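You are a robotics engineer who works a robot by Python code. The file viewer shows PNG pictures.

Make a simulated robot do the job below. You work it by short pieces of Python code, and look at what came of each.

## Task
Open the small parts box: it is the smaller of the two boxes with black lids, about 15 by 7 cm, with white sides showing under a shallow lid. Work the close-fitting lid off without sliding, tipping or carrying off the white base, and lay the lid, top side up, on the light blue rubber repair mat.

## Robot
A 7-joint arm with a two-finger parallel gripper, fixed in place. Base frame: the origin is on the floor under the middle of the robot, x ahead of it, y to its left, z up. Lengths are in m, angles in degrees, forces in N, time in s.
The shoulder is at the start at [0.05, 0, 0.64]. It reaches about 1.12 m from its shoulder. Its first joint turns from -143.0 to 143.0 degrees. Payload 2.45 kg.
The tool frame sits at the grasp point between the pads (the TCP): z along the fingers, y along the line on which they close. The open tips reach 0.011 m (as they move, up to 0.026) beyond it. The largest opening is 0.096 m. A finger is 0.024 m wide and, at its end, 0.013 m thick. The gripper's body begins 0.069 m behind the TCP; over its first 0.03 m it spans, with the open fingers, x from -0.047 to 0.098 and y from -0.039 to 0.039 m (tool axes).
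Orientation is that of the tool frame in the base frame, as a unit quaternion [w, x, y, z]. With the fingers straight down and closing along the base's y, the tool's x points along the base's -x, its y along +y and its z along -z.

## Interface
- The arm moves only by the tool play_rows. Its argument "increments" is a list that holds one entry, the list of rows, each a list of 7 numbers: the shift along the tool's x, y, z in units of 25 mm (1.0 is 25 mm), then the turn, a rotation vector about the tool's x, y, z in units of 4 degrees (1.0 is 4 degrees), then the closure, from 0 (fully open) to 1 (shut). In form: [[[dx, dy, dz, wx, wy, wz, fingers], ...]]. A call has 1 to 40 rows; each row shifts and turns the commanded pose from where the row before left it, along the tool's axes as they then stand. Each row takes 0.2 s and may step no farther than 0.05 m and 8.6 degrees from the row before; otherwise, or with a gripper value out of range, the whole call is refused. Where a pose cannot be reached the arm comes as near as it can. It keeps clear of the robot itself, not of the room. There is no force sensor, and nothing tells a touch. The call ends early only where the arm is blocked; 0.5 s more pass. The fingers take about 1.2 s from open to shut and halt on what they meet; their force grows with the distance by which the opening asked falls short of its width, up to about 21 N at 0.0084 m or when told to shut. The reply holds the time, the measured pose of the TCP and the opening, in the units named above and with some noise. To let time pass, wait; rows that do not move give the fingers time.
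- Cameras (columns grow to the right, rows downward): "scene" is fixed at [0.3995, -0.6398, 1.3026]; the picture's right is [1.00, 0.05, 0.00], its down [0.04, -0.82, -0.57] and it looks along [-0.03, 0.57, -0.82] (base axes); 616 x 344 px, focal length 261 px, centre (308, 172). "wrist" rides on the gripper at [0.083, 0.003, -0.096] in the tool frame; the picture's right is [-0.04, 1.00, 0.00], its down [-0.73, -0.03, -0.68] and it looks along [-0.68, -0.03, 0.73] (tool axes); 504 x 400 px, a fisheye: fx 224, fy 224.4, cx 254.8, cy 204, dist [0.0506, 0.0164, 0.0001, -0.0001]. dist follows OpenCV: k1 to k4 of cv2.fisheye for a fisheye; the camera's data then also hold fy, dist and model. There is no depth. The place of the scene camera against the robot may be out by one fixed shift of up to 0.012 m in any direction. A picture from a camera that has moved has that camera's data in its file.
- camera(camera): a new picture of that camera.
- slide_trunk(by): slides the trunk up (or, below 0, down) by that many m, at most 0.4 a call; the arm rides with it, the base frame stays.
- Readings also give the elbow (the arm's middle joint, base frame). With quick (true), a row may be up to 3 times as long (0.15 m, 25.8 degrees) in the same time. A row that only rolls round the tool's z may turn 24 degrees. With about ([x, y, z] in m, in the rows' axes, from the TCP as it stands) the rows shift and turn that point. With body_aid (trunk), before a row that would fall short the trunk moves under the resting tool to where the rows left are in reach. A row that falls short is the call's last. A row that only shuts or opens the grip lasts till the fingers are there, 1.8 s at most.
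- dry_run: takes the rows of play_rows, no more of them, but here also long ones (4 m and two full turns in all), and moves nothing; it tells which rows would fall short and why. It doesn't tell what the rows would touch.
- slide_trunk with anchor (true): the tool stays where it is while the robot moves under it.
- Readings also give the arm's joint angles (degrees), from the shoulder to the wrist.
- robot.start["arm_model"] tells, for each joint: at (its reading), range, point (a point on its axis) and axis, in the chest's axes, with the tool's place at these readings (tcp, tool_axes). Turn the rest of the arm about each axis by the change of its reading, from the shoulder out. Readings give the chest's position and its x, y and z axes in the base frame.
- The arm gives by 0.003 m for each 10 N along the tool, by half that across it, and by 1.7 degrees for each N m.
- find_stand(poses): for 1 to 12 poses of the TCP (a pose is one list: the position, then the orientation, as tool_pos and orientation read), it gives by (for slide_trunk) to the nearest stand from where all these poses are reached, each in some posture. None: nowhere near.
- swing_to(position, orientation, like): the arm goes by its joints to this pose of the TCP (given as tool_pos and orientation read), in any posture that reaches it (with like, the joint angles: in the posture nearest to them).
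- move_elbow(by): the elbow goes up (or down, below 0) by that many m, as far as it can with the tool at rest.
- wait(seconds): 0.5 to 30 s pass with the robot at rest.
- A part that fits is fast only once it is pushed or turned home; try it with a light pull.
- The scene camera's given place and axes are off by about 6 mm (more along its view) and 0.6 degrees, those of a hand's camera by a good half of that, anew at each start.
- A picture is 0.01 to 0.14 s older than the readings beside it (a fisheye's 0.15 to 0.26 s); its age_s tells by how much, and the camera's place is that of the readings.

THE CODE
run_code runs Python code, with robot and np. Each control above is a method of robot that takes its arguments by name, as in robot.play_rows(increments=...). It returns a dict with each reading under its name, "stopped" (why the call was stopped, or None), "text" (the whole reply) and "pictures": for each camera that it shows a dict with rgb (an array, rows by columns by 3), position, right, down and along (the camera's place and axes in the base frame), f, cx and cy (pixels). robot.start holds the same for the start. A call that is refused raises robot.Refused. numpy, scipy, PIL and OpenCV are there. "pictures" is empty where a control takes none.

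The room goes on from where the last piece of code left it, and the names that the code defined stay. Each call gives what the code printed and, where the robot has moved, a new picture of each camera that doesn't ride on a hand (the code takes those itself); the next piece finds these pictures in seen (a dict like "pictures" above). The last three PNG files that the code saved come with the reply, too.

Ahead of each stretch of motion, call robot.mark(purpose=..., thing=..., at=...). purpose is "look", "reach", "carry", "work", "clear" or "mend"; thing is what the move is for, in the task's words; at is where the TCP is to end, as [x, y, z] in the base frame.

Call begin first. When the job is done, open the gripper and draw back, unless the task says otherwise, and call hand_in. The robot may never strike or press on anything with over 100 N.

Request:
begin()

```text
The code runs in /workdir/runs/start0.
t: 0.0
tool_pos: [0.3107, -0.373, 0.9724]
orientation: [0.0, 0.0, 1.0, 0.0]
grip_width: 0.096
joint angles: [37.2, 5.2, 8.9, 12.5, -18.6, 37.5, -49.5]
elbow: [0.1609, -0.1937, 1.2071]
trunk travel left (down, up): [-0.3, 0.34]
chest position: [-0.0006, -0.0003, 0.7249]
chest axes: [[1.0, -0.0002, 0.0], [0.0002, 1.0, 0.0], [0.0, 0.0, 1.0]]
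at 0 s; pictures: scene
```

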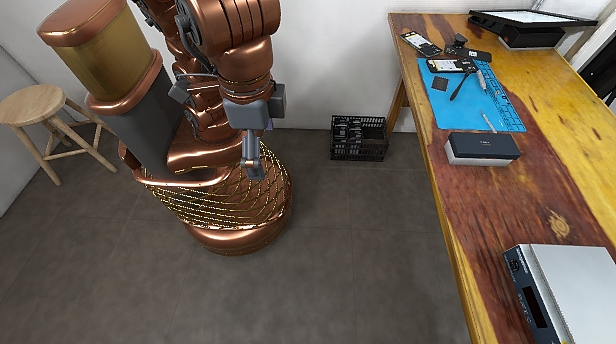

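```python
import numpy as np, cv2
from PIL import Image
s=robot.start
print({k:v for k,v in s.items() if k not in('pictures',)})
p=robot.camera(camera='scene')['pictures']['scene']
print({k:v for k,v in p.items() if k!='rgb'})
sc0=p
im=Image.fromarray(p['rgb'])
im.resize((1848,1032),Image.LANCZOS).save('a.png')
im.crop((380,0,616,200)).resize((236*6,1200),Image.LANCZOS).save('b.png')
w=robot.camera(camera='wrist')['pictures']['wrist']
print({k:v for k,v in w.items() if k!='rgb'})
Image.fromarray(w['rgb']).resize((1008,800),Image.LANCZOS).save('c.png')
```

```text
{'stopped': None, 'text': 't: 0.0\ntool_pos: [0.3107, -0.373, 0.9724]\norientation: [0.0, 0.0, 1.0, 0.0]\ngrip_width: 0.096\njoint angles: [37.2, 5.2, 8.9, 12.5, -18.6, 37.5, -49.5]\nelbow: [0.1609, -0.1937, 1.2071]\ntrunk travel left (down, up): [-0.3, 0.34]\nchest position: [-0.0006, -0.0003, 0.7249]\nchest axes: [[1.0, -0.0002, 0.0], [0.0002, 1.0, 0.0], [0.0, 0.0, 1.0]]', 't': 0.0, 'tool_pos': [0.3107, -0.373, 0.9724], 'orientation': [0.0, 0.0, 1.0, 0.0], 'grip_width': 0.096, 'joint angles': [37.2, 5.2, 8.9, 12.5, -18.6, 37.5, -49.5], 'elbow': [0.1609, -0.1937, 1.2071], 'trunk travel left (down, up)': [-0.3, 0.34], 'chest position': [-0.0006, -0.0003, 0.7249], 'chest axes': [[1.0, -0.0002, 0.0], [0.0002, 1.0, 0.0], [0.0, 0.0, 1.0]], 'arm_model': {'at': [37.19, 5.22, 8.94, 12.53, -18.64, 37.45, -49.48], 'range': [[-141.0, 141.0], [-24.0, 37.0], [-36.0, 36.0], [-17.0, 37.0], [-164.0, 164.0], [-39.0, 39.0], [-172.0, 172.0]], 'point': [[0.05, 0.0, -0.0849], [0.0651, -0.0114, 0.138], [0.0884, -0.0427, 0.2714], [0.1601, -0.1959, 0.4826], [0.202, -0.2449, 0.5091], [0.3104, -0.3717, 0.4591], [0.3104, -0.3717, 0.3991]], 'axis': [[0.0, 0.0, -1.0], [1.8134, 2.3899, -0.0001], [1.5341, -1.164, -0.5401], [2.5653, 2.832, 1.1829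], [0.6008, -0.7031, 0.3803], [2.2806, 1.9491, 0.0005], [0.0001, 0.0001, -1.0]], 'slides': [False, False, False, False, False, False, False], 'tcp': [0.3105, -0.3717, 0.2475], 'tool_axes': [[-1.0, 0.0001, -0.0001], [0.0001, 1.0, 0.0001], [0.0001, 0.0001, -1.0]]}}
{'position': array([ 0.3995, -0.6398,  1.3026]), 'right': array([0.9987, 0.0506, 0.    ]), 'down': array([ 0.0415, -0.8188, -0.5725]), 'along': array([-0.029 ,  0.5718, -0.8199]), 'f': 260.7, 'cx': 308.0, 'cy': 172.0, 'age_s': 0.101}
{'position': array([ 0.2277, -0.3691,  1.0685]), 'right': array([0.0399, 0.9992, 0.0012]), 'down': array([ 0.7334, -0.0301,  0.6791]), 'along': array([ 0.6786, -0.0263, -0.734 ]), 'f': 224.0, 'cx': 254.8, 'cy': 204.0, 'fy': 224.4, 'dist': array([ 0.0506,  0.0164,  0.0001, -0.0001]), 'model': 'fisheye', 'age_s': 0.214}
at 0 s; pictures: a.png, b.png, c.png
```

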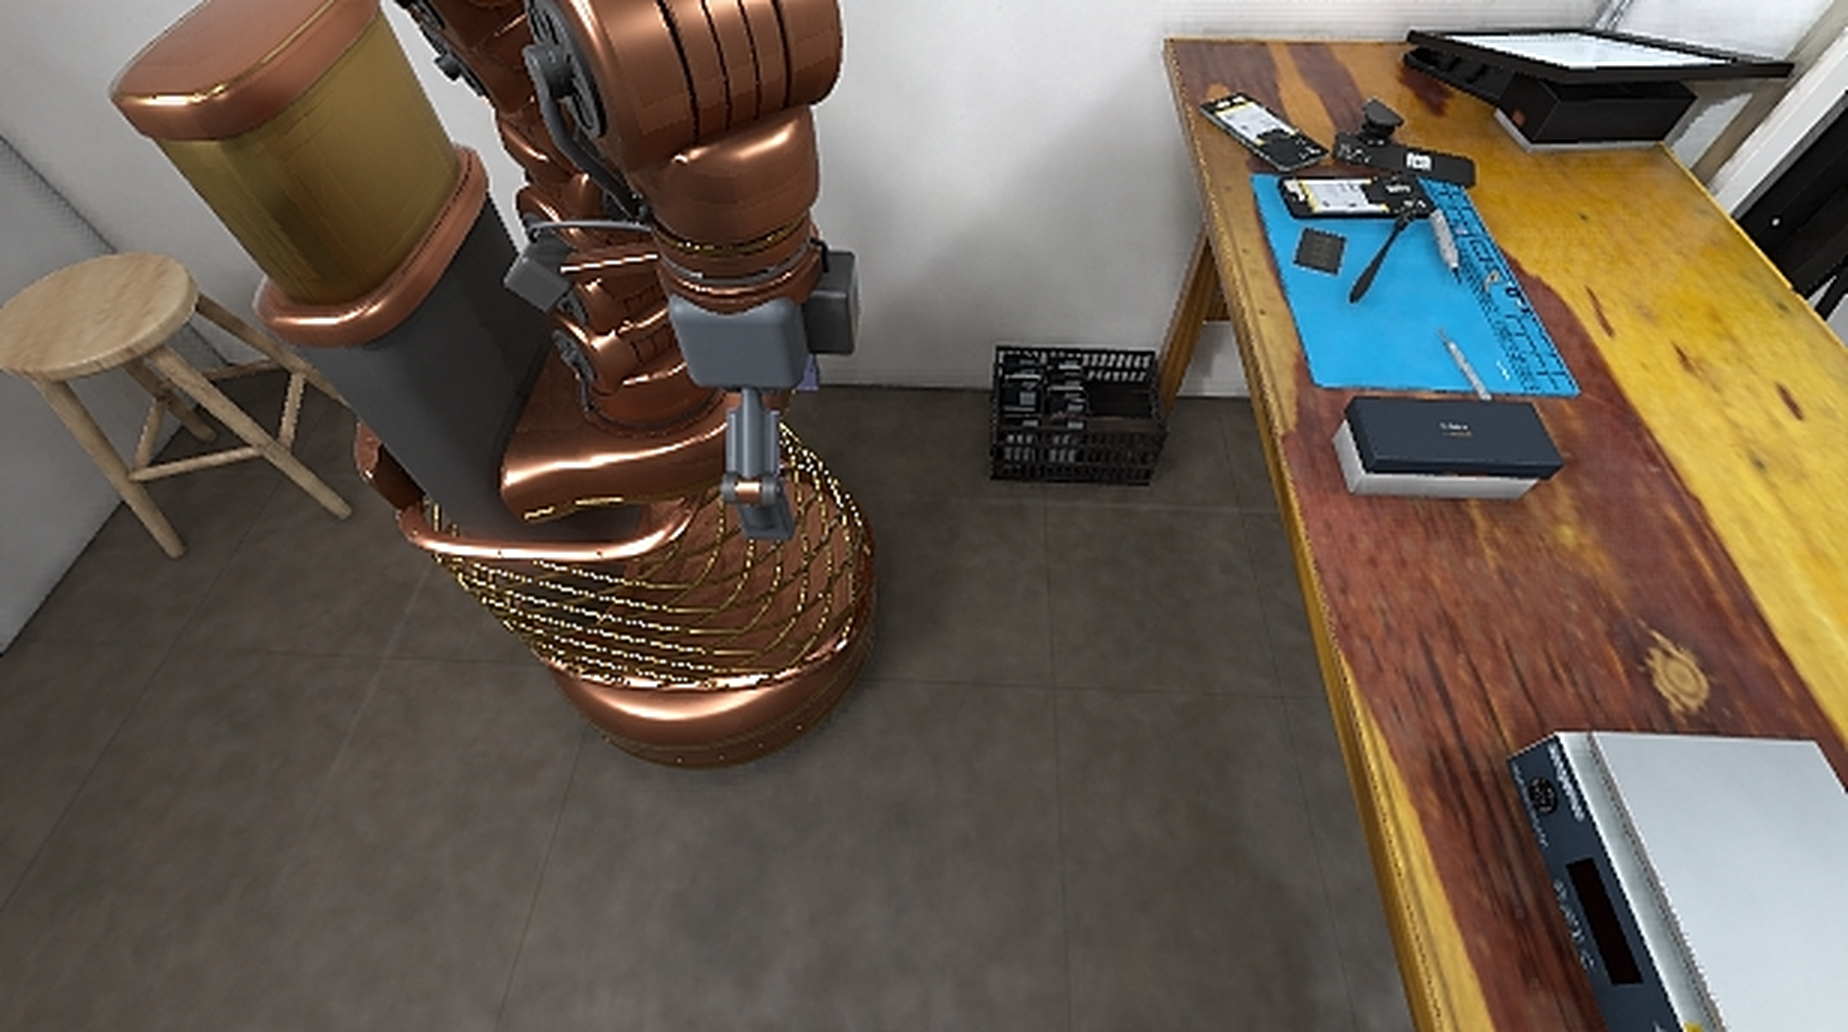

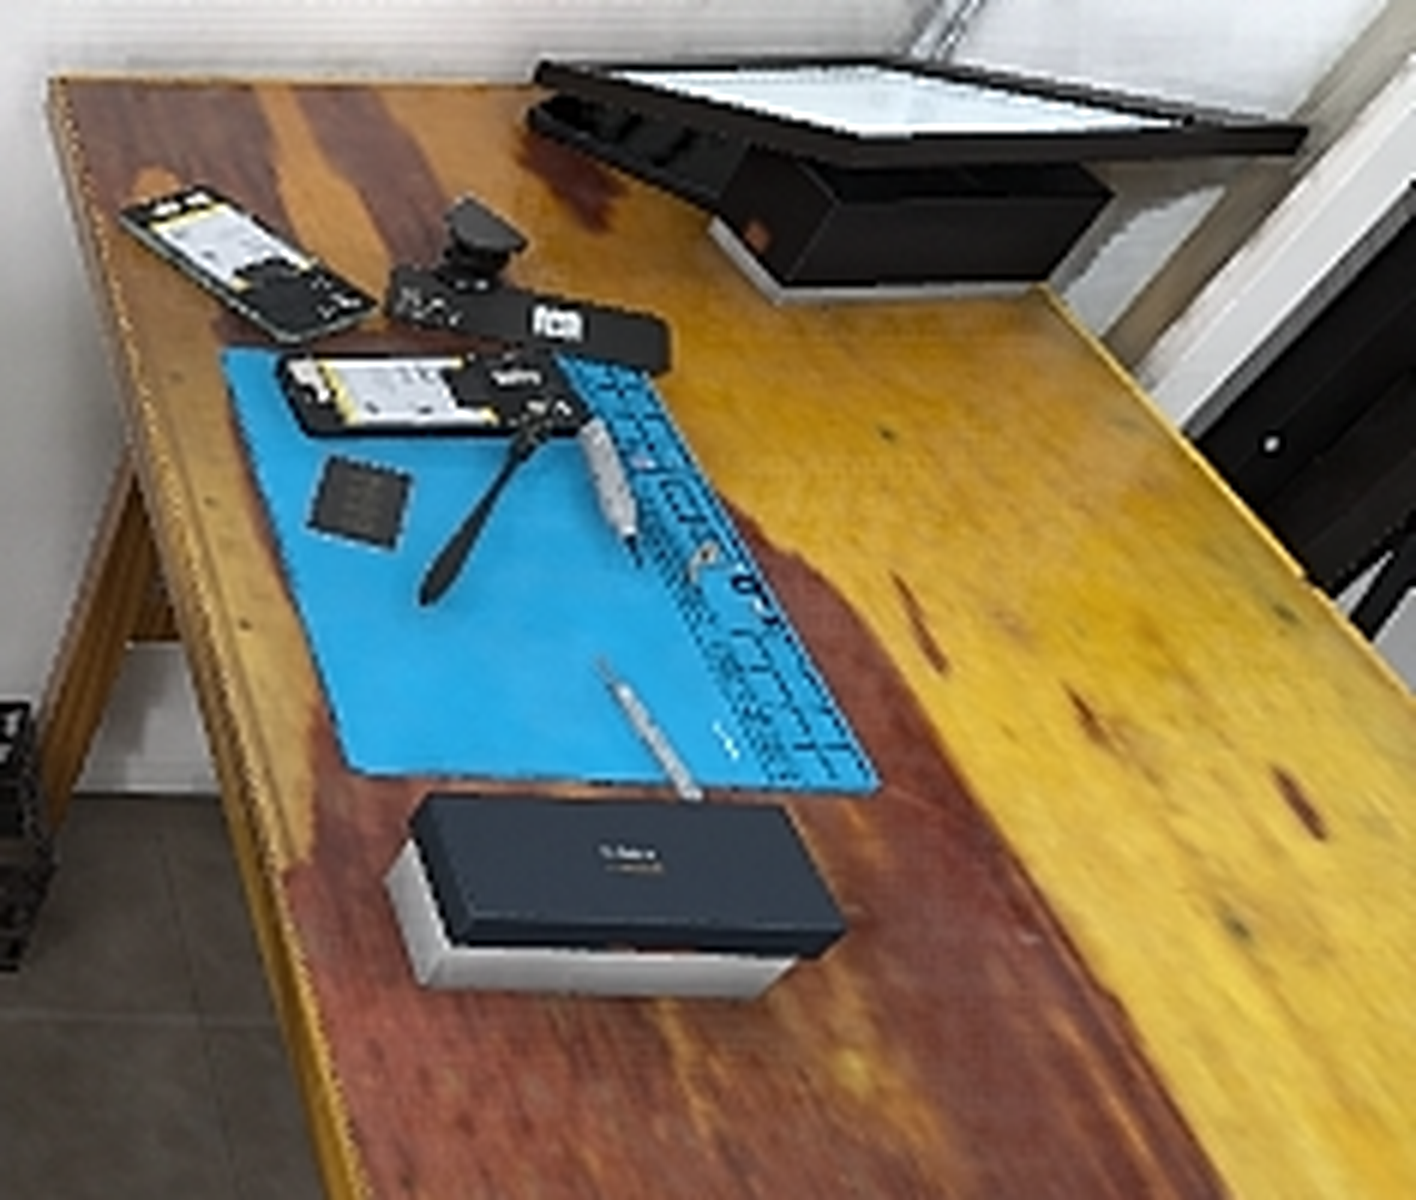

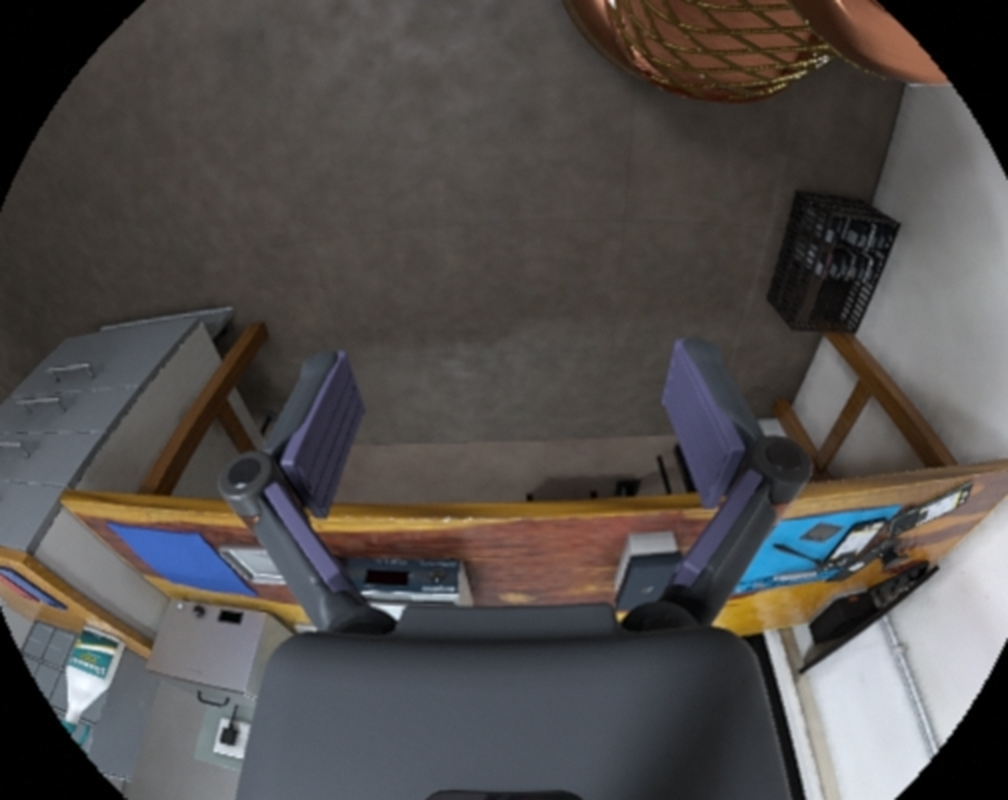

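```python
from scipy.spatial.transform import Rotation as Rot
def avg(cam,n=6):
    ps=[robot.camera(camera=cam)['pictures'][cam] for _ in range(n)]
    q=dict(ps[-1]); q['rgb']=np.mean([a['rgb'].astype(float) for a in ps],0).round().astype(np.uint8)
    for k in('position','right','down','along'): q[k]=np.mean([a[k] for a in ps],0)
    return q
def ray(p,u,v):
    if p.get('model')=='fisheye':
        K=np.array([[p['f'],0,p['cx']],[0,p['fy'],p['cy']],[0,0,1.]])
        xd=(u-p['cx'])/p['f']; yd=(v-p['cy'])/p['fy']; td=np.hypot(xd,yd); k=p['dist']; t=td
        for _ in range(20):
            t=td/(1+k[0]*t**2+k[1]*t**4+k[2]*t**6+k[3]*t**8)
        d=np.array([np.sin(t)*xd/max(td,1e-9),np.sin(t)*yd/max(td,1e-9),np.cos(t)])
    else:
        d=np.array([(u-p['cx'])/p['f'],(v-p['cy'])/p['f'],1.])
    r=d[0]*p['right']+d[1]*p['down']+d[2]*p['along']
    return r/np.linalg.norm(r)
def proj(p,X):
    d=np.asarray(X,float)-p['position']; x,y,z=d@p['right'],d@p['down'],d@p['along']
    if p.get('model')=='fisheye':
        r=np.hypot(x,y); t=np.arctan2(r,z); k=p['dist']; td=t*(1+k[0]*t**2+k[1]*t**4+k[2]*t**6+k[3]*t**8)
        return np.array([p['cx']+p['f']*td*x/r,p['cy']+p['fy']*td*y/r])
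    return np.array([p['cx']+p['f']*x/z,p['cy']+p['f']*y/z])
def onz(p,u,v,z):
    r=ray(p,u,v); return p['position']+r*(z-p['position'][2])/r[2]
def tri(obs):
    A=np.zeros((3,3));b=np.zeros(3)
    for p,u,v in obs:
        r=ray(p,u,v);M=np.eye(3)-np.outer(r,r);A+=M;b+=M@p['position']
    X=np.linalg.solve(A,b)
    return X,[np.round(proj(p,X)-[u,v],1) for p,u,v in obs]
def zoom(p,box,s,name,grid=10,pts=None,gamma=1):
    x0,y0,x1,y1=box
    a=p['rgb'][y0:y1,x0:x1]
    if gamma!=1: a=(255*(a/255.)**gamma).astype(np.uint8)
    a=cv2.resize(a,None,fx=s,fy=s,interpolation=cv2.INTER_CUBIC).copy()
    if grid:
        for x in range((x0//grid+1)*grid,x1,grid):
            X=int((x-x0+.5)*s); cv2.line(a,(X,0),(X,8),(255,255,0),1); cv2.putText(a,str(x),(X-12,22),0,.4,(255,255,0),1)
        for y in range((y0//grid+1)*grid,y1,grid):
            Y=int((y-y0+.5)*s); cv2.line(a,(0,Y),(8,Y),(255,255,0),1); cv2.putText(a,str(y),(10,Y+4),0,.4,(255,255,0),1)
    if pts is not None:
        for X in pts:
            u,v=proj(p,X); cv2.circle(a,(int((u-x0+.5)*s),int((v-y0+.5)*s)),3,(255,0,0),-1)
    Image.fromarray(a).save(name)
S0=avg('scene',8); W0=avg('wrist',8)
zoom(S0,(430,115,540,180),12,'a.png',gamma=.7)
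zoom(W0,(290,230,450,320),9,'b.png',gamma=.7)
zoom(S0,(405,45,540,145),10,'c.png')
```

```text
at 0 s; pictures: a.png, b.png, c.png
```

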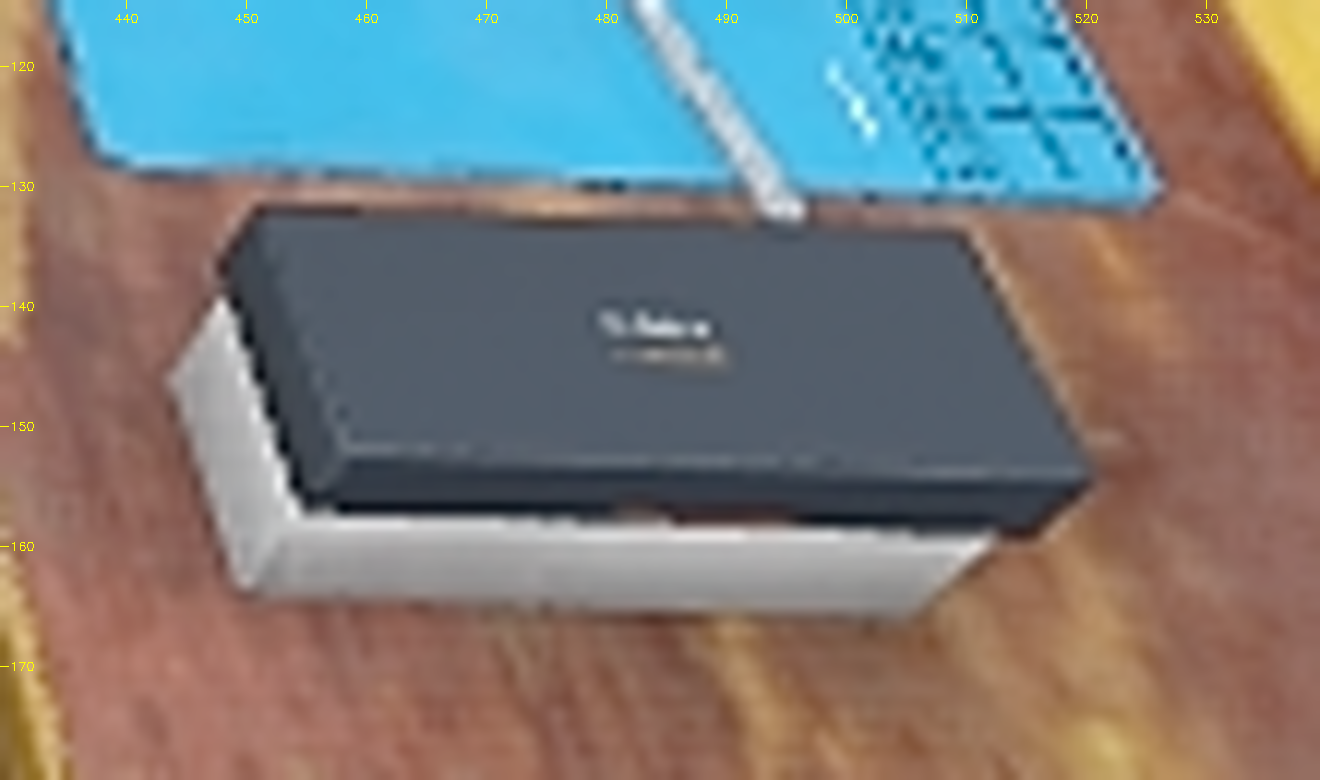

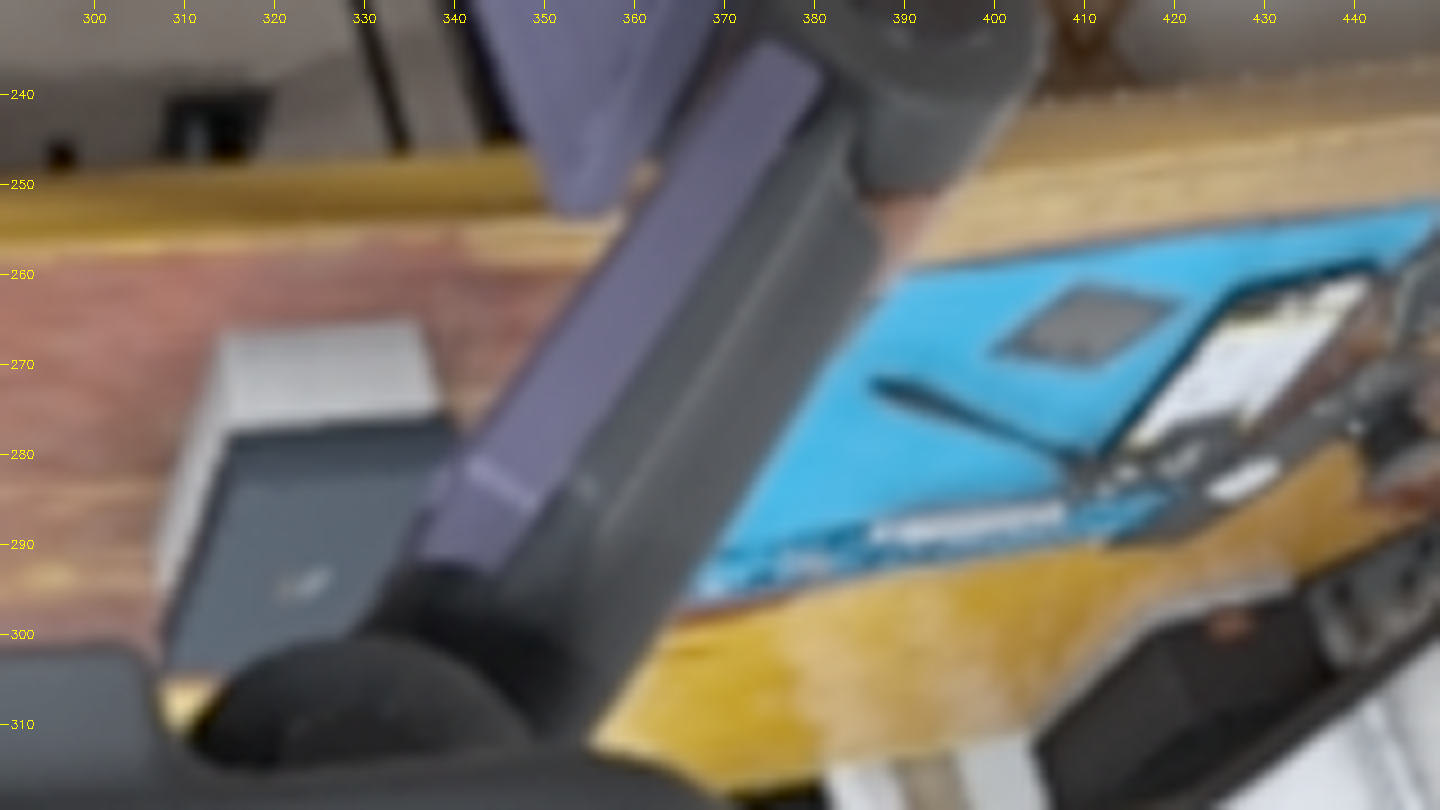

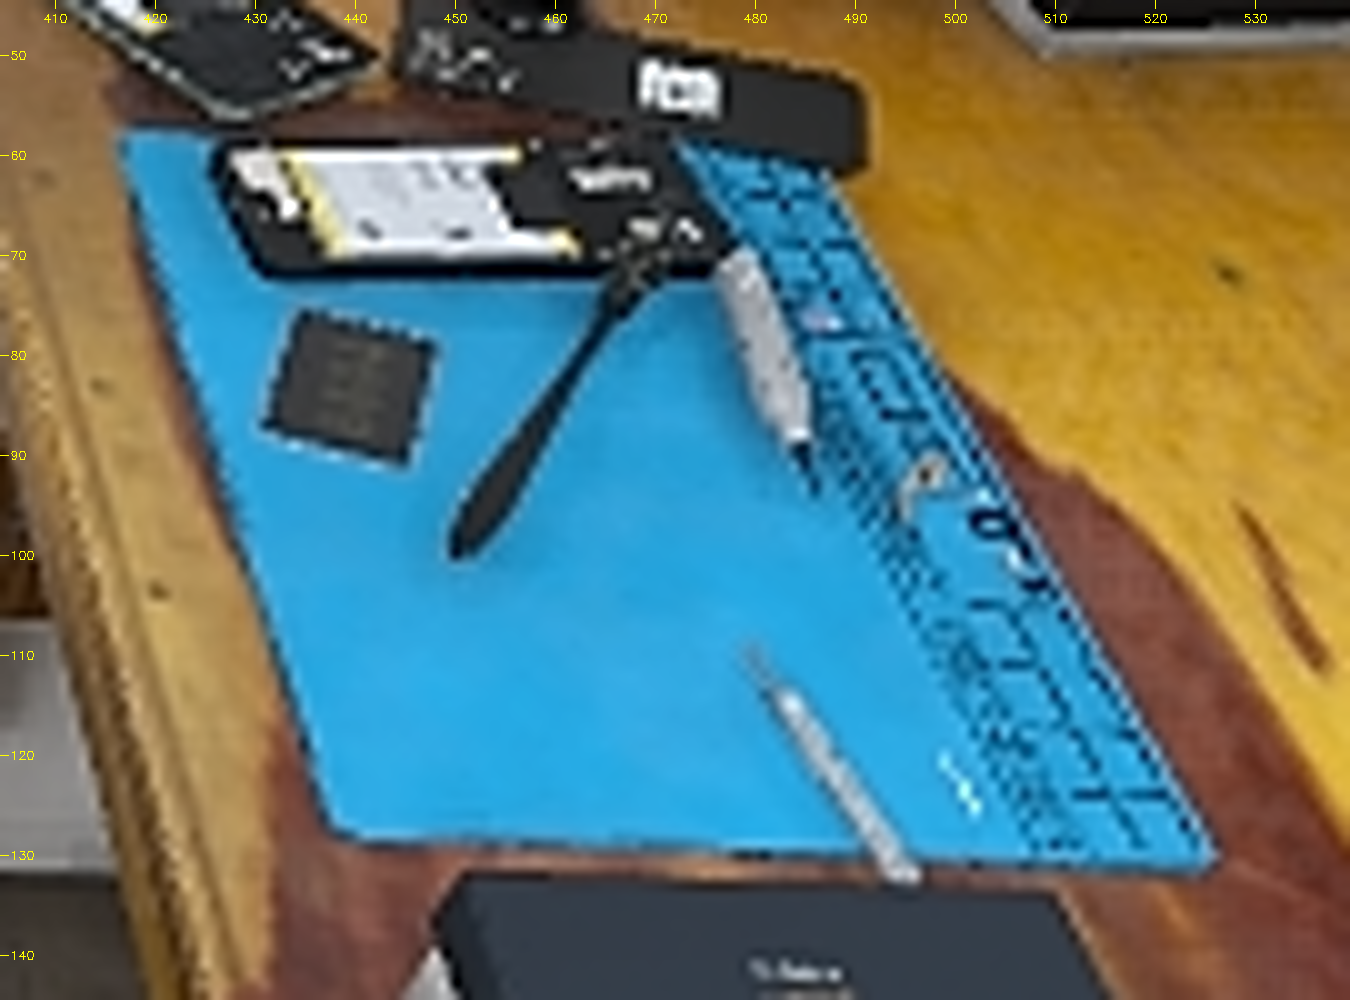

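```python
prs={'base_near':((449.8,164),(314,266.7)),'base_far':((443.5,146),(335.8,265)),
'lidbot_near':((454.5,157.3),(314.8,277.8)),'lidtop_near':((458.3,152),(315.5,282)),'logo':((484.2,141.7),(324.5,294.2)),
'chip1':((430.7,87.3),(410,261)),'chip2':((445,91.3),(399,269)),'chip3':((448.2,79),(411,270.3)),'chip4':((434.5,75.3),(421.5,263)),'brush':((450,100.3),(386,272))}
for k,(a,b) in prs.items():
    X,e=tri([(S0,*a),(W0,*b)]);print(k,X.round(4),e)
```

```text
base_near [ 0.7371 -0.2307  0.77  ] [array([-0.6,  1.7]), array([1.2, 1.1])]
base_far [ 0.7362 -0.1708  0.77  ] [array([-0.5,  1.6]), array([1.2, 1. ])]
lidbot_near [ 0.732  -0.2359  0.805 ] [array([-0.5,  1.4]), array([1. , 0.9])]
lidtop_near [ 0.7347 -0.2335  0.818 ] [array([-0.9,  2.6]), array([1.9, 1.7])]
logo [ 0.807  -0.1965  0.82  ] [array([-0.6,  1.8]), array([1.2, 1. ])]
chip1 [0.7568 0.0774 0.7704] [array([-0.1,  1.2]), array([1. , 0.7])]
chip2 [0.7962 0.0569 0.7716] [array([-0.2,  1.5]), array([1.1, 0.8])]
chip3 [0.8235 0.1218 0.7694] [array([-0.2,  1.9]), array([1.4, 1. ])]
chip4 [0.7834 0.141  0.7694] [array([-0.1,  1.6]), array([1.3, 0.9])]
brush [0.7971 0.0082 0.7758] [array([-0.3,  1.7]), array([1.3, 0.9])]
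at 0 s; pictures: none, as the robot has not moved
```

```python
def projN(p,X):
    d=X-p['position']; x,y,z=d@p['right'],d@p['down'],d@p['along']
    if p.get('model')=='fisheye':
        r=np.hypot(x,y); t=np.arctan2(r,z); k=p['dist']; td=t*(1+k[0]*t**2+k[1]*t**4+k[2]*t**6+k[3]*t**8)
        return p['cx']+p['f']*td*x/r,p['cy']+p['fy']*td*y/r
    return p['cx']+p['f']*x/z,p['cy']+p['f']*y/z
def top(p,z,xr,yr,res,name,step=.05,polys=(),gamma=1):
    xs=np.arange(xr[0],xr[1],res); ys=np.arange(yr[1],yr[0],-res)
    X,Y=np.meshgrid(xs,ys); P=np.stack([X,Y,np.full_like(X,z)],-1)
    u,v=projN(p,P)
    src=p['rgb'] if gamma==1 else (255*(p['rgb']/255.)**gamma).astype(np.uint8)
    a=cv2.remap(src,u.astype(np.float32),v.astype(np.float32),cv2.INTER_CUBIC).copy()
    raw=a.copy()
    for x in np.arange(np.ceil(xr[0]/step)*step,xr[1],step):
        c=int(round((x-xr[0])/res)); a[::6,min(c,a.shape[1]-1)]=(255,255,0); cv2.putText(a,'%.2f'%x,(c+2,14),0,.45,(255,255,0),1)
    for y in np.arange(np.ceil(yr[0]/step)*step,yr[1],step):
        c=int(round((yr[1]-y)/res)); a[min(c,a.shape[0]-1),::6]=(255,255,0); cv2.putText(a,'%.2f'%y,(2,c-2),0,.45,(255,255,0),1)
    for pl in polys:
        q=np.array([[(x-xr[0])/res,(yr[1]-y)/res] for x,y in pl]).round().astype(np.int32); cv2.polylines(a,[q],True,(255,0,0),1)
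    if name: Image.fromarray(a).save(name)
    return raw
top(S0,.772,(.62,1.05),(-.3,.3),.0005,'a.png');
for uv in [(450.7,131.7),(510,133.6),(521,154),(458.3,152)]: print(onz(S0,*uv,.82).round(4))
for uv in [(443.5,146),(449.8,164),(505.5,165.7)]: print(onz(S0,*uv,.77).round(4))
for z in (.80,.805):print([onz(S0,*uv,z).round(4) for uv in [(454.5,157.3),(515.5,159.3),(447.5,137)]])
print(robot.find_stand(poses=[[.81,-.2,.83,0,0,1,0],[.81,-.2,.95,0,0,1,0],[.79,-.05,.79,0,0,1,0]]))
```

```text
[ 0.7368 -0.1607  0.82  ]
[ 0.8842 -0.1598  0.82  ]
[ 0.8844 -0.2257  0.82  ]
[ 0.7376 -0.227   0.82  ]
[ 0.7388 -0.1652  0.77  ]
[ 0.74   -0.2253  0.77  ]
[ 0.8796 -0.2236  0.77  ]
[array([ 0.7376, -0.2273,  0.8   ]), array([ 0.8842, -0.2261,  0.8   ]), array([ 0.7376, -0.1604,  0.8   ])]
[array([ 0.7343, -0.2314,  0.805 ]), array([ 0.8794, -0.2302,  0.805 ]), array([ 0.7342, -0.1651,  0.805 ])]
{'stopped': None, 'text': 'by: None', 'by': None, 'pictures': {}}
at 0 s; pictures: scene, a.png
```

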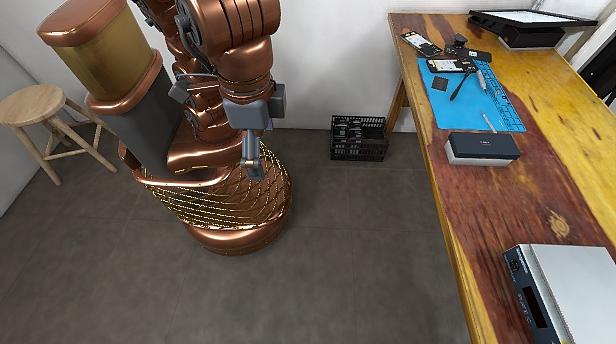

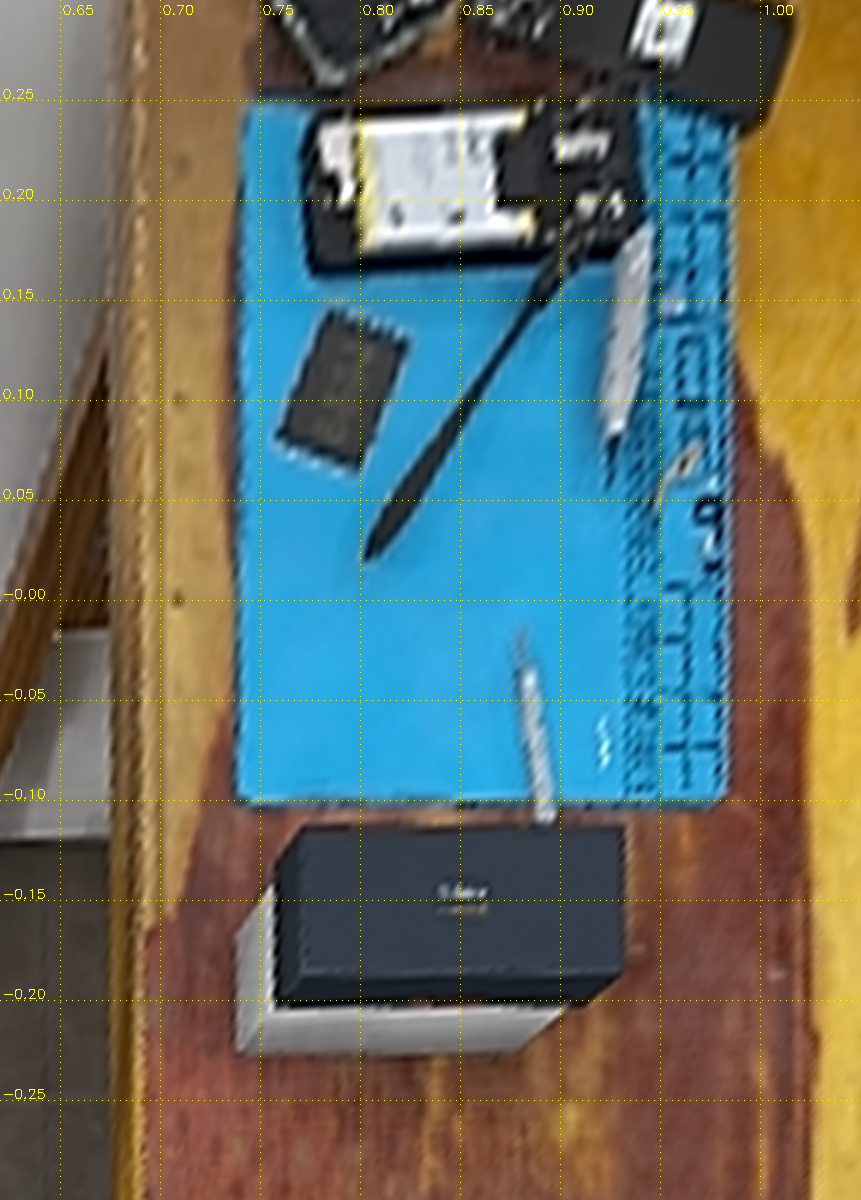

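```python
R0=Rot.from_quat([0,1,0,0]).as_matrix()
def Rt(pitch,yaw=0,roll=0):
    # pitch>0: fingers lean toward +x (along the lid's long axis); yaw about z
    return (Rot.from_euler('z',yaw,degrees=True)*Rot.from_euler('x',roll,degrees=True)*Rot.from_euler('y',-pitch,degrees=True)).as_matrix()@R0
def quat(R):
    q=Rot.from_matrix(R).as_quat(); return [float(q[3]),float(q[0]),float(q[1]),float(q[2])]
def mat(q): return Rot.from_quat([q[1],q[2],q[3],q[0]]).as_matrix()
print(Rt(20).round(2))
for pitch in (0,10,15,20,25,30,40):
    out=[]
    for P,yaw in (([.81,-.195,.825],0),([.81,-.195,.90],0),([.78,-.195,.825],0),([.81,-.04,.79],0),([.81,-.03,.79],45),([.77,-.03,.79],90)):
        out.append(robot.find_stand(poses=[P+quat(Rt(pitch,yaw))])['by'])
    print(pitch,out)
```

```text
[[-0.94  0.    0.34]
 [ 0.    1.    0.  ]
 [-0.34  0.   -0.94]]
0 [None, None, None, None, None, 0.3]
10 [0.3, 0.3, 0.3, 0.3, 0.3, 0.3]
15 [0.3, 0.3, 0.2, 0.2, 0.3, 0.3]
20 [0.3, 0.3, 0.2, 0.1, 0.2, 0.3]
25 [0.2, 0.3, 0.1, 0.1, 0.2, 0.3]
30 [0.1, 0.2, 0.1, 0.1, 0.1, 0.3]
40 [0.1, 0.1, 0.0, 0.0, 0.1, 0.2]
at 0 s; pictures: scene
```

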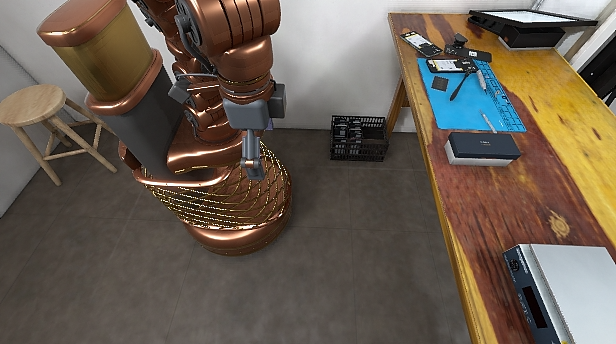

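```python
from scipy.optimize import least_squares
am=robot.start['arm_model']
q0=np.array(am['at']); rng=np.array(am['range']); pts=np.array(am['point']); axs=np.array(am['axis'])
tcp0=np.array(am['tcp']); TA=np.array(am['tool_axes']).T
def fk(q,cz=.7249,all=False):
    R=np.eye(3);t=np.zeros(3);J=[]
    for i in range(7):
        J.append(R@pts[i]+t+[0,0,cz])
        Ri=Rot.from_rotvec(axs[i]*np.radians(q[i]-q0[i])).as_matrix()
        ti=pts[i]-Ri@pts[i]
        t=R@ti+t; R=R@Ri
    P=R@tcp0+t+[0,0,cz]
    return (P,R@TA,np.array(J)) if all else (P,R@TA)
print(np.linalg.norm(axs,axis=1))
def ik(P,R,cz,qs):
    mid=rng.mean(1);half=(rng[:,1]-rng[:,0])/2
    def f(q):
        p,r=fk(q,cz)
        return np.r_[(p-P)*1000,Rot.from_matrix(r@R.T).as_rotvec()*300,.3*((q-mid)/half)**3]
    s=least_squares(f,np.clip(qs,rng[:,0]+.1,rng[:,1]-.1),bounds=(rng[:,0],rng[:,1]))
    return s.x,np.linalg.norm(s.fun[:6])
for up in (.2,.3,.34):
  for pitch in (10,15,20,25,30,35):
    o=[]
    for P in ([.81,-.195,.825],[.79,-.195,.90],[.81,-.04,.79]):
        q,e=ik(np.array(P),Rt(pitch),.7249+up,q0); o.append((q.round(0).tolist(),round(e,1)))
    print(up,pitch,o)
```

```text
[1.         3.00000693 2.0000167  4.00003006 0.99996917 3.00002124
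 1.00000001]
0.2 10 [([11.0, 27.0, 2.0, -4.0, 2.0, 32.0, -15.0], np.float64(77.5)), ([12.0, 25.0, 2.0, -4.0, 2.0, 35.0, -15.0], np.float64(61.7)), ([-1.0, 28.0, 2.0, -4.0, 0.0, 32.0, -3.0], np.float64(59.2))]
0.2 15 [([11.0, 27.0, 2.0, -4.0, 3.0, 31.0, -15.0], np.float64(63.8)), ([12.0, 25.0, 2.0, -4.0, 3.0, 34.0, -15.0], np.float64(47.5)), ([-1.0, 28.0, 2.0, -4.0, 0.0, 31.0, -3.0], np.float64(45.0))]
0.2 20 [([12.0, 27.0, 3.0, -4.0, 5.0, 30.0, -16.0], np.float64(50.5)), ([12.0, 25.0, 3.0, -4.0, 5.0, 33.0, -16.0], np.float64(33.6)), ([-1.0, 28.0, 2.0, -4.0, 1.0, 29.0, -3.0], np.float64(31.2))]
0.2 25 [([12.0, 27.0, 3.0, -4.0, 6.0, 29.0, -16.0], np.float64(37.5)), ([13.0, 25.0, 3.0, -4.0, 6.0, 31.0, -16.0], np.float64(20.0)), ([-0.0, 28.0, 2.0, -4.0, 1.0, 28.0, -4.0], np.float64(17.8))]
0.2 30 [([13.0, 28.0, 3.0, -4.0, 8.0, 27.0, -17.0], np.float64(25.2)), ([13.0, 25.0, 3.0, -4.0, 8.0, 30.0, -17.0], np.float64(6.8)), ([-0.0, 29.0, 2.0, -4.0, 2.0, 27.0, -4.0], np.float64(4.9))]
0.2 35 [([13.0, 28.0, 3.0, -4.0, 10.0, 26.0, -18.0], np.float64(13.4)), ([14.0, 23.0, 3.0, 1.0, 10.0, 25.0, -20.0], np.float64(0.0)), ([-0.0, 27.0, 2.0, 1.0, 2.0, 21.0, -5.0], np.float64(0.0))]
0.3 10 [([11.0, 30.0, 2.0, -4.0, 2.0, 30.0, -15.0], np.float64(87.9)), ([12.0, 28.0, 2.0, -4.0, 2.0, 32.0, -15.0], np.float64(62.9)), ([-1.0, 31.0, 2.0, -4.0, 1.0, 29.0, -3.0], np.float64(73.9))]
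0.3 15 [([11.0, 30.0, 2.0, -4.0, 4.0, 28.0, -16.0], np.float64(75.0)), ([12.0, 28.0, 2.0, -4.0, 4.0, 31.0, -16.0], np.float64(49.3)), ([-1.0, 31.0, 2.0, -4.0, 1.0, 28.0, -3.0], np.float64(60.6))]
0.3 20 [([12.0, 30.0, 2.0, -4.0, 5.0, 27.0, -16.0], np.float64(62.6)), ([12.0, 28.0, 3.0, -4.0, 5.0, 30.0, -16.0], np.float64(36.0)), ([-1.0, 31.0, 2.0, -4.0, 1.0, 26.0, -3.0], np.float64(47.9))]
0.3 25 [([12.0, 30.0, 3.0, -4.0, 7.0, 26.0, -17.0], np.float64(50.8)), ([13.0, 28.0, 3.0, -4.0, 7.0, 28.0, -17.0], np.float64(23.2)), ([-1.0, 31.0, 2.0, -4.0, 2.0, 25.0, -4.0], np.float64(35.8))]
0.3 30 [([13.0, 30.0, 3.0, -4.0, 9.0, 24.0, -18.0], np.float64(39.8)), ([13.0, 28.0, 3.0, -4.0, 9.0, 27.0, -18.0], np.float64(11.0)), ([-0.0, 32.0, 2.0, -4.0, 2.0, 23.0, -4.0], np.float64(24.4))]
0.3 35 [([13.0, 31.0, 3.0, -4.0, 11.0, 23.0, -20.0], np.float64(29.7)), ([14.0, 28.0, 3.0, -3.0, 11.0, 24.0, -20.0], np.float64(0.0)), ([-0.0, 32.0, 2.0, -4.0, 3.0, 21.0, -4.0], np.float64(13.9))]
0.34 10 [([11.0, 31.0, 2.0, -4.0, 3.0, 28.0, -15.0], np.float64(95.5)), ([12.0, 29.0, 2.0, -4.0, 2.0, 31.0, -15.0], np.float64(66.8)), ([-1.0, 32.0, 2.0, -4.0, 1.0, 28.0, -3.0], np.float64(83.3))]
0.34 15 [([11.0, 31.0, 2.0, -4.0, 4.0, 27.0, -16.0], np.float64(83.0)), ([12.0, 29.0, 2.0, -4.0, 4.0, 30.0, -16.0], np.float64(53.5)), ([-1.0, 32.0, 2.0, -4.0, 1.0, 26.0, -3.0], np.float64(70.5))]
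0.34 20 [([12.0, 31.0, 2.0, -4.0, 6.0, 26.0, -16.0], np.float64(71.1)), ([12.0, 29.0, 3.0, -4.0, 5.0, 29.0, -17.0], np.float64(40.6)), ([-1.0, 32.0, 2.0, -4.0, 2.0, 25.0, -3.0], np.float64(58.3))]
0.34 25 [([12.0, 31.0, 3.0, -4.0, 7.0, 24.0, -17.0], np.float64(59.9)), ([13.0, 29.0, 3.0, -4.0, 7.0, 27.0, -17.0], np.float64(28.2)), ([-1.0, 32.0, 2.0, -4.0, 2.0, 23.0, -4.0], np.float64(46.8))]
0.34 30 [([13.0, 32.0, 3.0, -4.0, 9.0, 23.0, -19.0], np.float64(49.5)), ([13.0, 29.0, 3.0, -4.0, 9.0, 26.0, -19.0], np.float64(16.5)), ([-0.0, 33.0, 2.0, -4.0, 3.0, 22.0, -4.0], np.float64(36.2))]
0.34 35 [([13.0, 32.0, 3.0, -4.0, 12.0, 21.0, -20.0], np.float64(40.2)), ([14.0, 30.0, 3.0, -4.0, 12.0, 24.0, -20.0], np.float64(5.7)), ([-0.0, 33.0, 2.0, -4.0, 3.0, 20.0, -4.0], np.float64(26.6))]
at 0 s; pictures: none, as the robot has not moved
```

```python
def rect(c,yaw,L=.147,W=.067):
    a=np.radians(yaw);e=np.array([np.cos(a),np.sin(a)]);n=np.array([-e[1],e[0]])
    return np.array([np.array(c)+sx*L/2*e+sy*W/2*n for sx,sy in((-1,-1),(1,-1),(1,1),(-1,1))])
def sdrect(P,c,yaw,L=.147,W=.067):
    a=np.radians(yaw);d=P-np.array(c);u=np.abs(d@[np.cos(a),np.sin(a)])-L/2;v=np.abs(d@[-np.sin(a),np.cos(a)])-W/2
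    return np.hypot(np.maximum(u,0),np.maximum(v,0))+np.minimum(np.maximum(u,v),0)
def seg(a,b,r): return np.c_[np.linspace(a,b,40),np.full(40,r)]
obs=np.vstack([seg((.805,.024),(.84,.085),.006),seg((.84,.085),(.9,.17),.004),seg((.879,-.014),(.882,-.035),.002),seg((.883,-.04),(.893,-.11),.004),seg((.757,.082),(.797,.063),0),seg((.925,.06),(.94,.185),.006)])
def search(obs,mx=(.738,.93),my=-.102):
    res=[]
    for yaw in range(-90,91,5):
        best=(-9,)
        for x in np.arange(.76,.89,.002):
            for y in np.arange(-.08,.08,.002):
                r=rect((x,y),yaw); m=min(r[:,0].min()-mx[0],mx[1]-r[:,0].max(),r[:,1].min()-my)
                if m<best[0]: continue
                c=(sdrect(obs[:,:2],(x,y),yaw)-obs[:,2]).min()
                if min(c,m)>best[0]: best=(min(c,m),x,y,c,m)
        res.append((yaw,)+best); print(yaw,np.round(best,4))
    return res
res=search(obs)
```

```text
-90 [-0.0035  0.768  -0.03   -0.0025 -0.0035]
-85 [-0.0041  0.774  -0.028  -0.0041 -0.0038]
-80 [-0.0058  0.778  -0.028  -0.0039 -0.0058]
-75 [-0.0058  0.784  -0.028  -0.0058 -0.0057]
-70 [-0.0066  0.788  -0.028  -0.0057 -0.0066]
-65 [-0.0074  0.792  -0.028  -0.0057 -0.0074]
-60 [-0.0074  0.798  -0.028  -0.0074 -0.0064]
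-55 [-0.0072  0.802  -0.028  -0.0072 -0.0056]
-50 [-0.0058  0.806  -0.03   -0.0056 -0.0058]
-45 [-0.0049  0.81   -0.03   -0.0049 -0.0037]
-40 [-0.0058  0.81   -0.034  -0.0056 -0.0058]
-35 [-0.0074  0.81   -0.038  -0.0066 -0.0074]
-30 [-0.0084  0.81   -0.044  -0.0075 -0.0084]
-25 [-0.0088  0.81   -0.048  -0.0085 -0.0088]
-20 [-0.0085  0.81   -0.038  -0.0082 -0.0085]
-15 [-0.008   0.81   -0.01   -0.008  -0.0077]
-10 [-0.0069  0.81   -0.01   -0.0069 -0.0062]
-5 [-0.0061  0.808  -0.068  -0.0048 -0.0061]
0 [-0.0035  0.808  -0.07   -0.0025 -0.0035]
5 [-0.0041  0.81   -0.066  -0.0025 -0.0041]
10 [-0.0053  0.812  -0.06   -0.0053 -0.0042]
15 [-0.0077  0.81   -0.058  -0.0058 -0.0077]
20 [-0.007   0.856   0.008  -0.007  -0.0065]
25 [-0.0046  0.836   0.     -0.0046  0.0132]
30 [-0.0026  0.82   -0.01   -0.0026  0.0016]
35 [-7.00e-04  8.44e-01  4.00e-03 -7.00e-04  6.60e-03]
40 [ 8.00e-04  8.32e-01 -6.00e-03  8.00e-04  1.62e-02]
45 [ 0.002   0.816  -0.024   0.002   0.0023]
50 [ 0.003   0.832  -0.01    0.003   0.0142]
55 [0.0037 0.848  0.01   0.0037 0.0124]
60 [0.004  0.846  0.008  0.004  0.0182]
65 [ 0.0018  0.836  -0.018   0.0018  0.0032]
70 [-3.0e-04  8.4e-01 -1.8e-02 -3.0e-04  3.5e-03]
75 [-2.20e-03  8.42e-01 -2.20e-02 -2.20e-03  3.00e-04]
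80 [-0.0037  0.844  -0.026  -0.0037 -0.0022]
85 [-0.0046  0.846  -0.03   -0.0046 -0.0041]
90 [-0.0035  0.768  -0.03   -0.0025 -0.0035]
at 0 s; pictures: none, as the robot has not moved
```

```python
for pitch in (15,20,25,30):
    L=[[.76,-.195,.91]+quat(Rt(pitch)),[.79,-.195,.826]+quat(Rt(pitch)),[.79,-.195,.88]+quat(Rt(pitch)),[.79,-.195,.83]+quat(Rt(pitch-8)),
       [.79,-.195,.83]+quat(Rt(pitch,0,8)),[.79,-.195,.83]+quat(Rt(pitch,0,-8)),
       [.815,-.03,.86]+quat(Rt(pitch,50)),[.815,-.03,.797]+quat(Rt(pitch,50)),[.83,-.02,.797]+quat(Rt(pitch,60)),[.79,-.06,.797]+quat(Rt(pitch,0))]
    print(pitch,robot.find_stand(poses=L)['by'],[robot.find_stand(poses=[l])['by'] for l in L])
```

```text
15 None [0.3, 0.3, 0.3, 0.3, 0.3, 0.2, 0.3, 0.3, None, 0.2]
20 0.3 [0.2, 0.2, 0.3, 0.3, 0.2, 0.2, 0.3, 0.3, 0.3, 0.1]
25 0.3 [0.2, 0.1, 0.2, 0.2, 0.2, 0.1, 0.3, 0.2, 0.3, 0.1]
30 0.2 [0.1, 0.1, 0.2, 0.2, 0.1, 0.1, 0.2, 0.2, 0.3, 0.0]
at 0 s; pictures: scene
```

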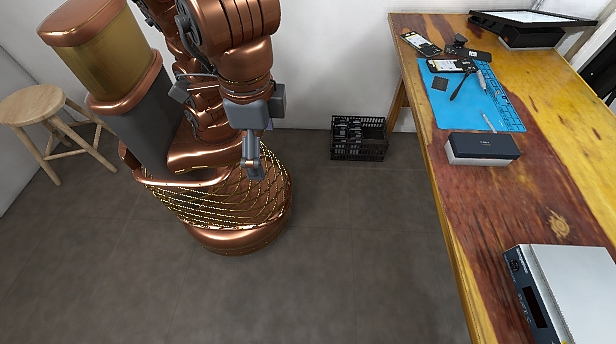

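```python
def pose(r): return np.array(r['tool_pos']),mat(r['orientation'])
def show(r):
    P,R=pose(r); print('t',r['t'],'P',P,'z',R[:,2].round(3),'y',R[:,1].round(3),'w',r['grip_width'],'q',r['joint angles'],'stop',r['stopped'],'trunk',r['trunk travel left (down, up)'])
def rows_from(P,R,poses):
    out=[]
    for P2,R2,g in poses:
        d=R.T@(P2-P)/.025; w=np.degrees(Rot.from_matrix(R.T@R2).as_rotvec())/4
        out.append([float(v) for v in np.r_[d,w,g]]); P,R=P2,R2
    return out
def ease(n):
    t=np.arange(1,n+1)/n; return t*t*(3-2*t)
def line(P,R,P2,R2,n,g,g2=None,smooth=True):
    rv=Rot.from_matrix(R2@R.T).as_rotvec(); ts=ease(n) if smooth else np.arange(1,n+1)/n
    g2=g if g2 is None else g2
    return [(P+(P2-P)*t,Rot.from_rotvec(rv*t).as_matrix()@R,g+(g2-g)*t) for t in ts]
robot.mark(purpose='reach',thing='lid of the small parts box',at=[.795,-.195,.826])
r=robot.slide_trunk(by=.3,anchor=True); show(r); print(r['text'])
P,R=pose(r)
PRE=np.array([.765,-.195,.895]); RG=Rt(22)
path=line(P,R,PRE,RG,18,0)
print(robot.dry_run(increments=[rows_from(P,R,path)])['text'])
```

```text
t 4.9 P [ 0.3101 -0.3727  0.9708] z [ 0.  0. -1.] y [0. 1. 0.] w 0.096 q [48.4, 7.4, 9.8, 26.9, -23.5, 17.1, -40.8] stop None trunk [-0.6, 0.04]
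t: 4.9
tool_pos: [0.3101, -0.3727, 0.9708]
orientation: [0.0, 0.0, 1.0, 0.0]
grip_width: 0.096
joint angles: [48.4, 7.4, 9.8, 26.9, -23.5, 17.1, -40.8]
elbow: [0.1876, -0.2664, 1.3909]
trunk travel left (down, up): [-0.6, 0.04]
chest position: [-0.0008, 0.0, 1.0244]
chest axes: [[1.0, 0.0, 0.0], [0.0, 1.0, 0.0001], [0.0, -0.0001, 1.0]]
every row is in reach
at 5 s; pictures: scene
```

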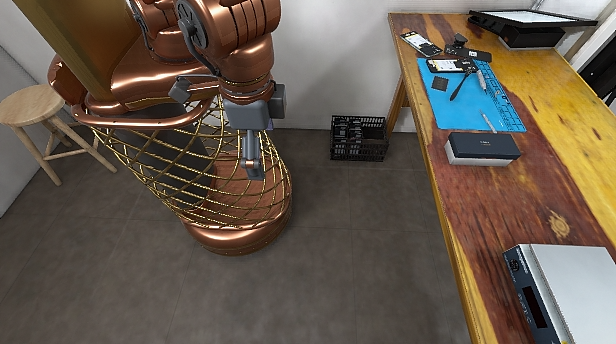

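```python
Ps,Rs=pose(robot.start)
camT={k:Rs.T@(W0[k]-(Ps if k=='position' else 0)) for k in('position','right','down','along')}
print(camT)
def wcam(P,R):
    q=dict(W0); q['position']=P+R@camT['position']
    for k in('right','down','along'): q[k]=R@camT[k]
    return q
lidc=[np.r_[c,.82] for c in rect((.81,-.195),0)]
key=[(.803,.02,.775),(.879,-.012,.773),(.893,-.11,.775),(.738,-.102,.772),(.85,.1,.775),(.78,.07,.772)]
tiles=[]
for Pc in ([.72,-.2,.92],[.765,-.195,.895],[.78,-.195,.87],[.795,-.195,.826]):
    c=wcam(np.array(Pc),Rt(22)); a=W0['rgb'].copy()
    cv2.polylines(a,[np.array([proj(c,X) for X in lidc]).round().astype(np.int32)],True,(255,0,0),1)
    for X in key: cv2.circle(a,tuple(int(v) for v in proj(c,X)),3,(0,255,0),-1)
    tiles.append(a)
Image.fromarray(np.vstack([np.hstack(tiles[:2]),np.hstack(tiles[2:])])).save('a.png')
```

```text
{'position': array([ 0.083 ,  0.0039, -0.0961]), 'right': array([-0.0399,  0.9992, -0.0012]), 'down': array([-0.7334, -0.0301, -0.6791]), 'along': array([-0.6786, -0.0263,  0.734 ])}
at 5 s; pictures: a.png
```

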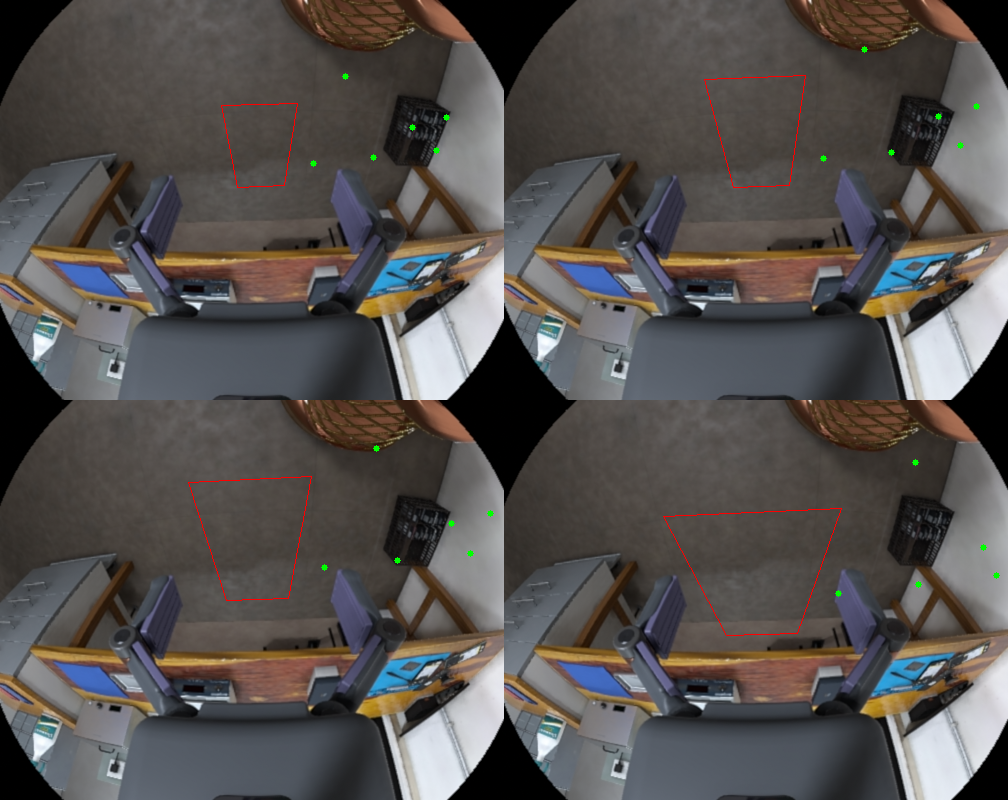

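```python
r=robot.play_rows(increments=[rows_from(P,R,path)]); show(r)
CP,CR=PRE.copy(),RG.copy()
W1=avg('wrist',8); S1=avg('scene',6); r1=r
zoom(W1,(0,0,504,400),3,'a.png',grid=20,pts=lidc+key)
zoom(W1,(180,20,340,210),7,'b.png',gamma=.7)
zoom(W1,(300,10,504,220),6,'c.png')
```

```text
t 8.9 P [ 0.7657 -0.1928  0.8979] z [ 0.368  0.002 -0.93 ] y [0.002 1.    0.002] w 0.096 q [7.7, 20.1, 7.9, 13.5, 0.9, 14.9, -23.3] stop None trunk [-0.6, 0.04]
at 9 s; pictures: scene, a.png, b.png, c.png
```

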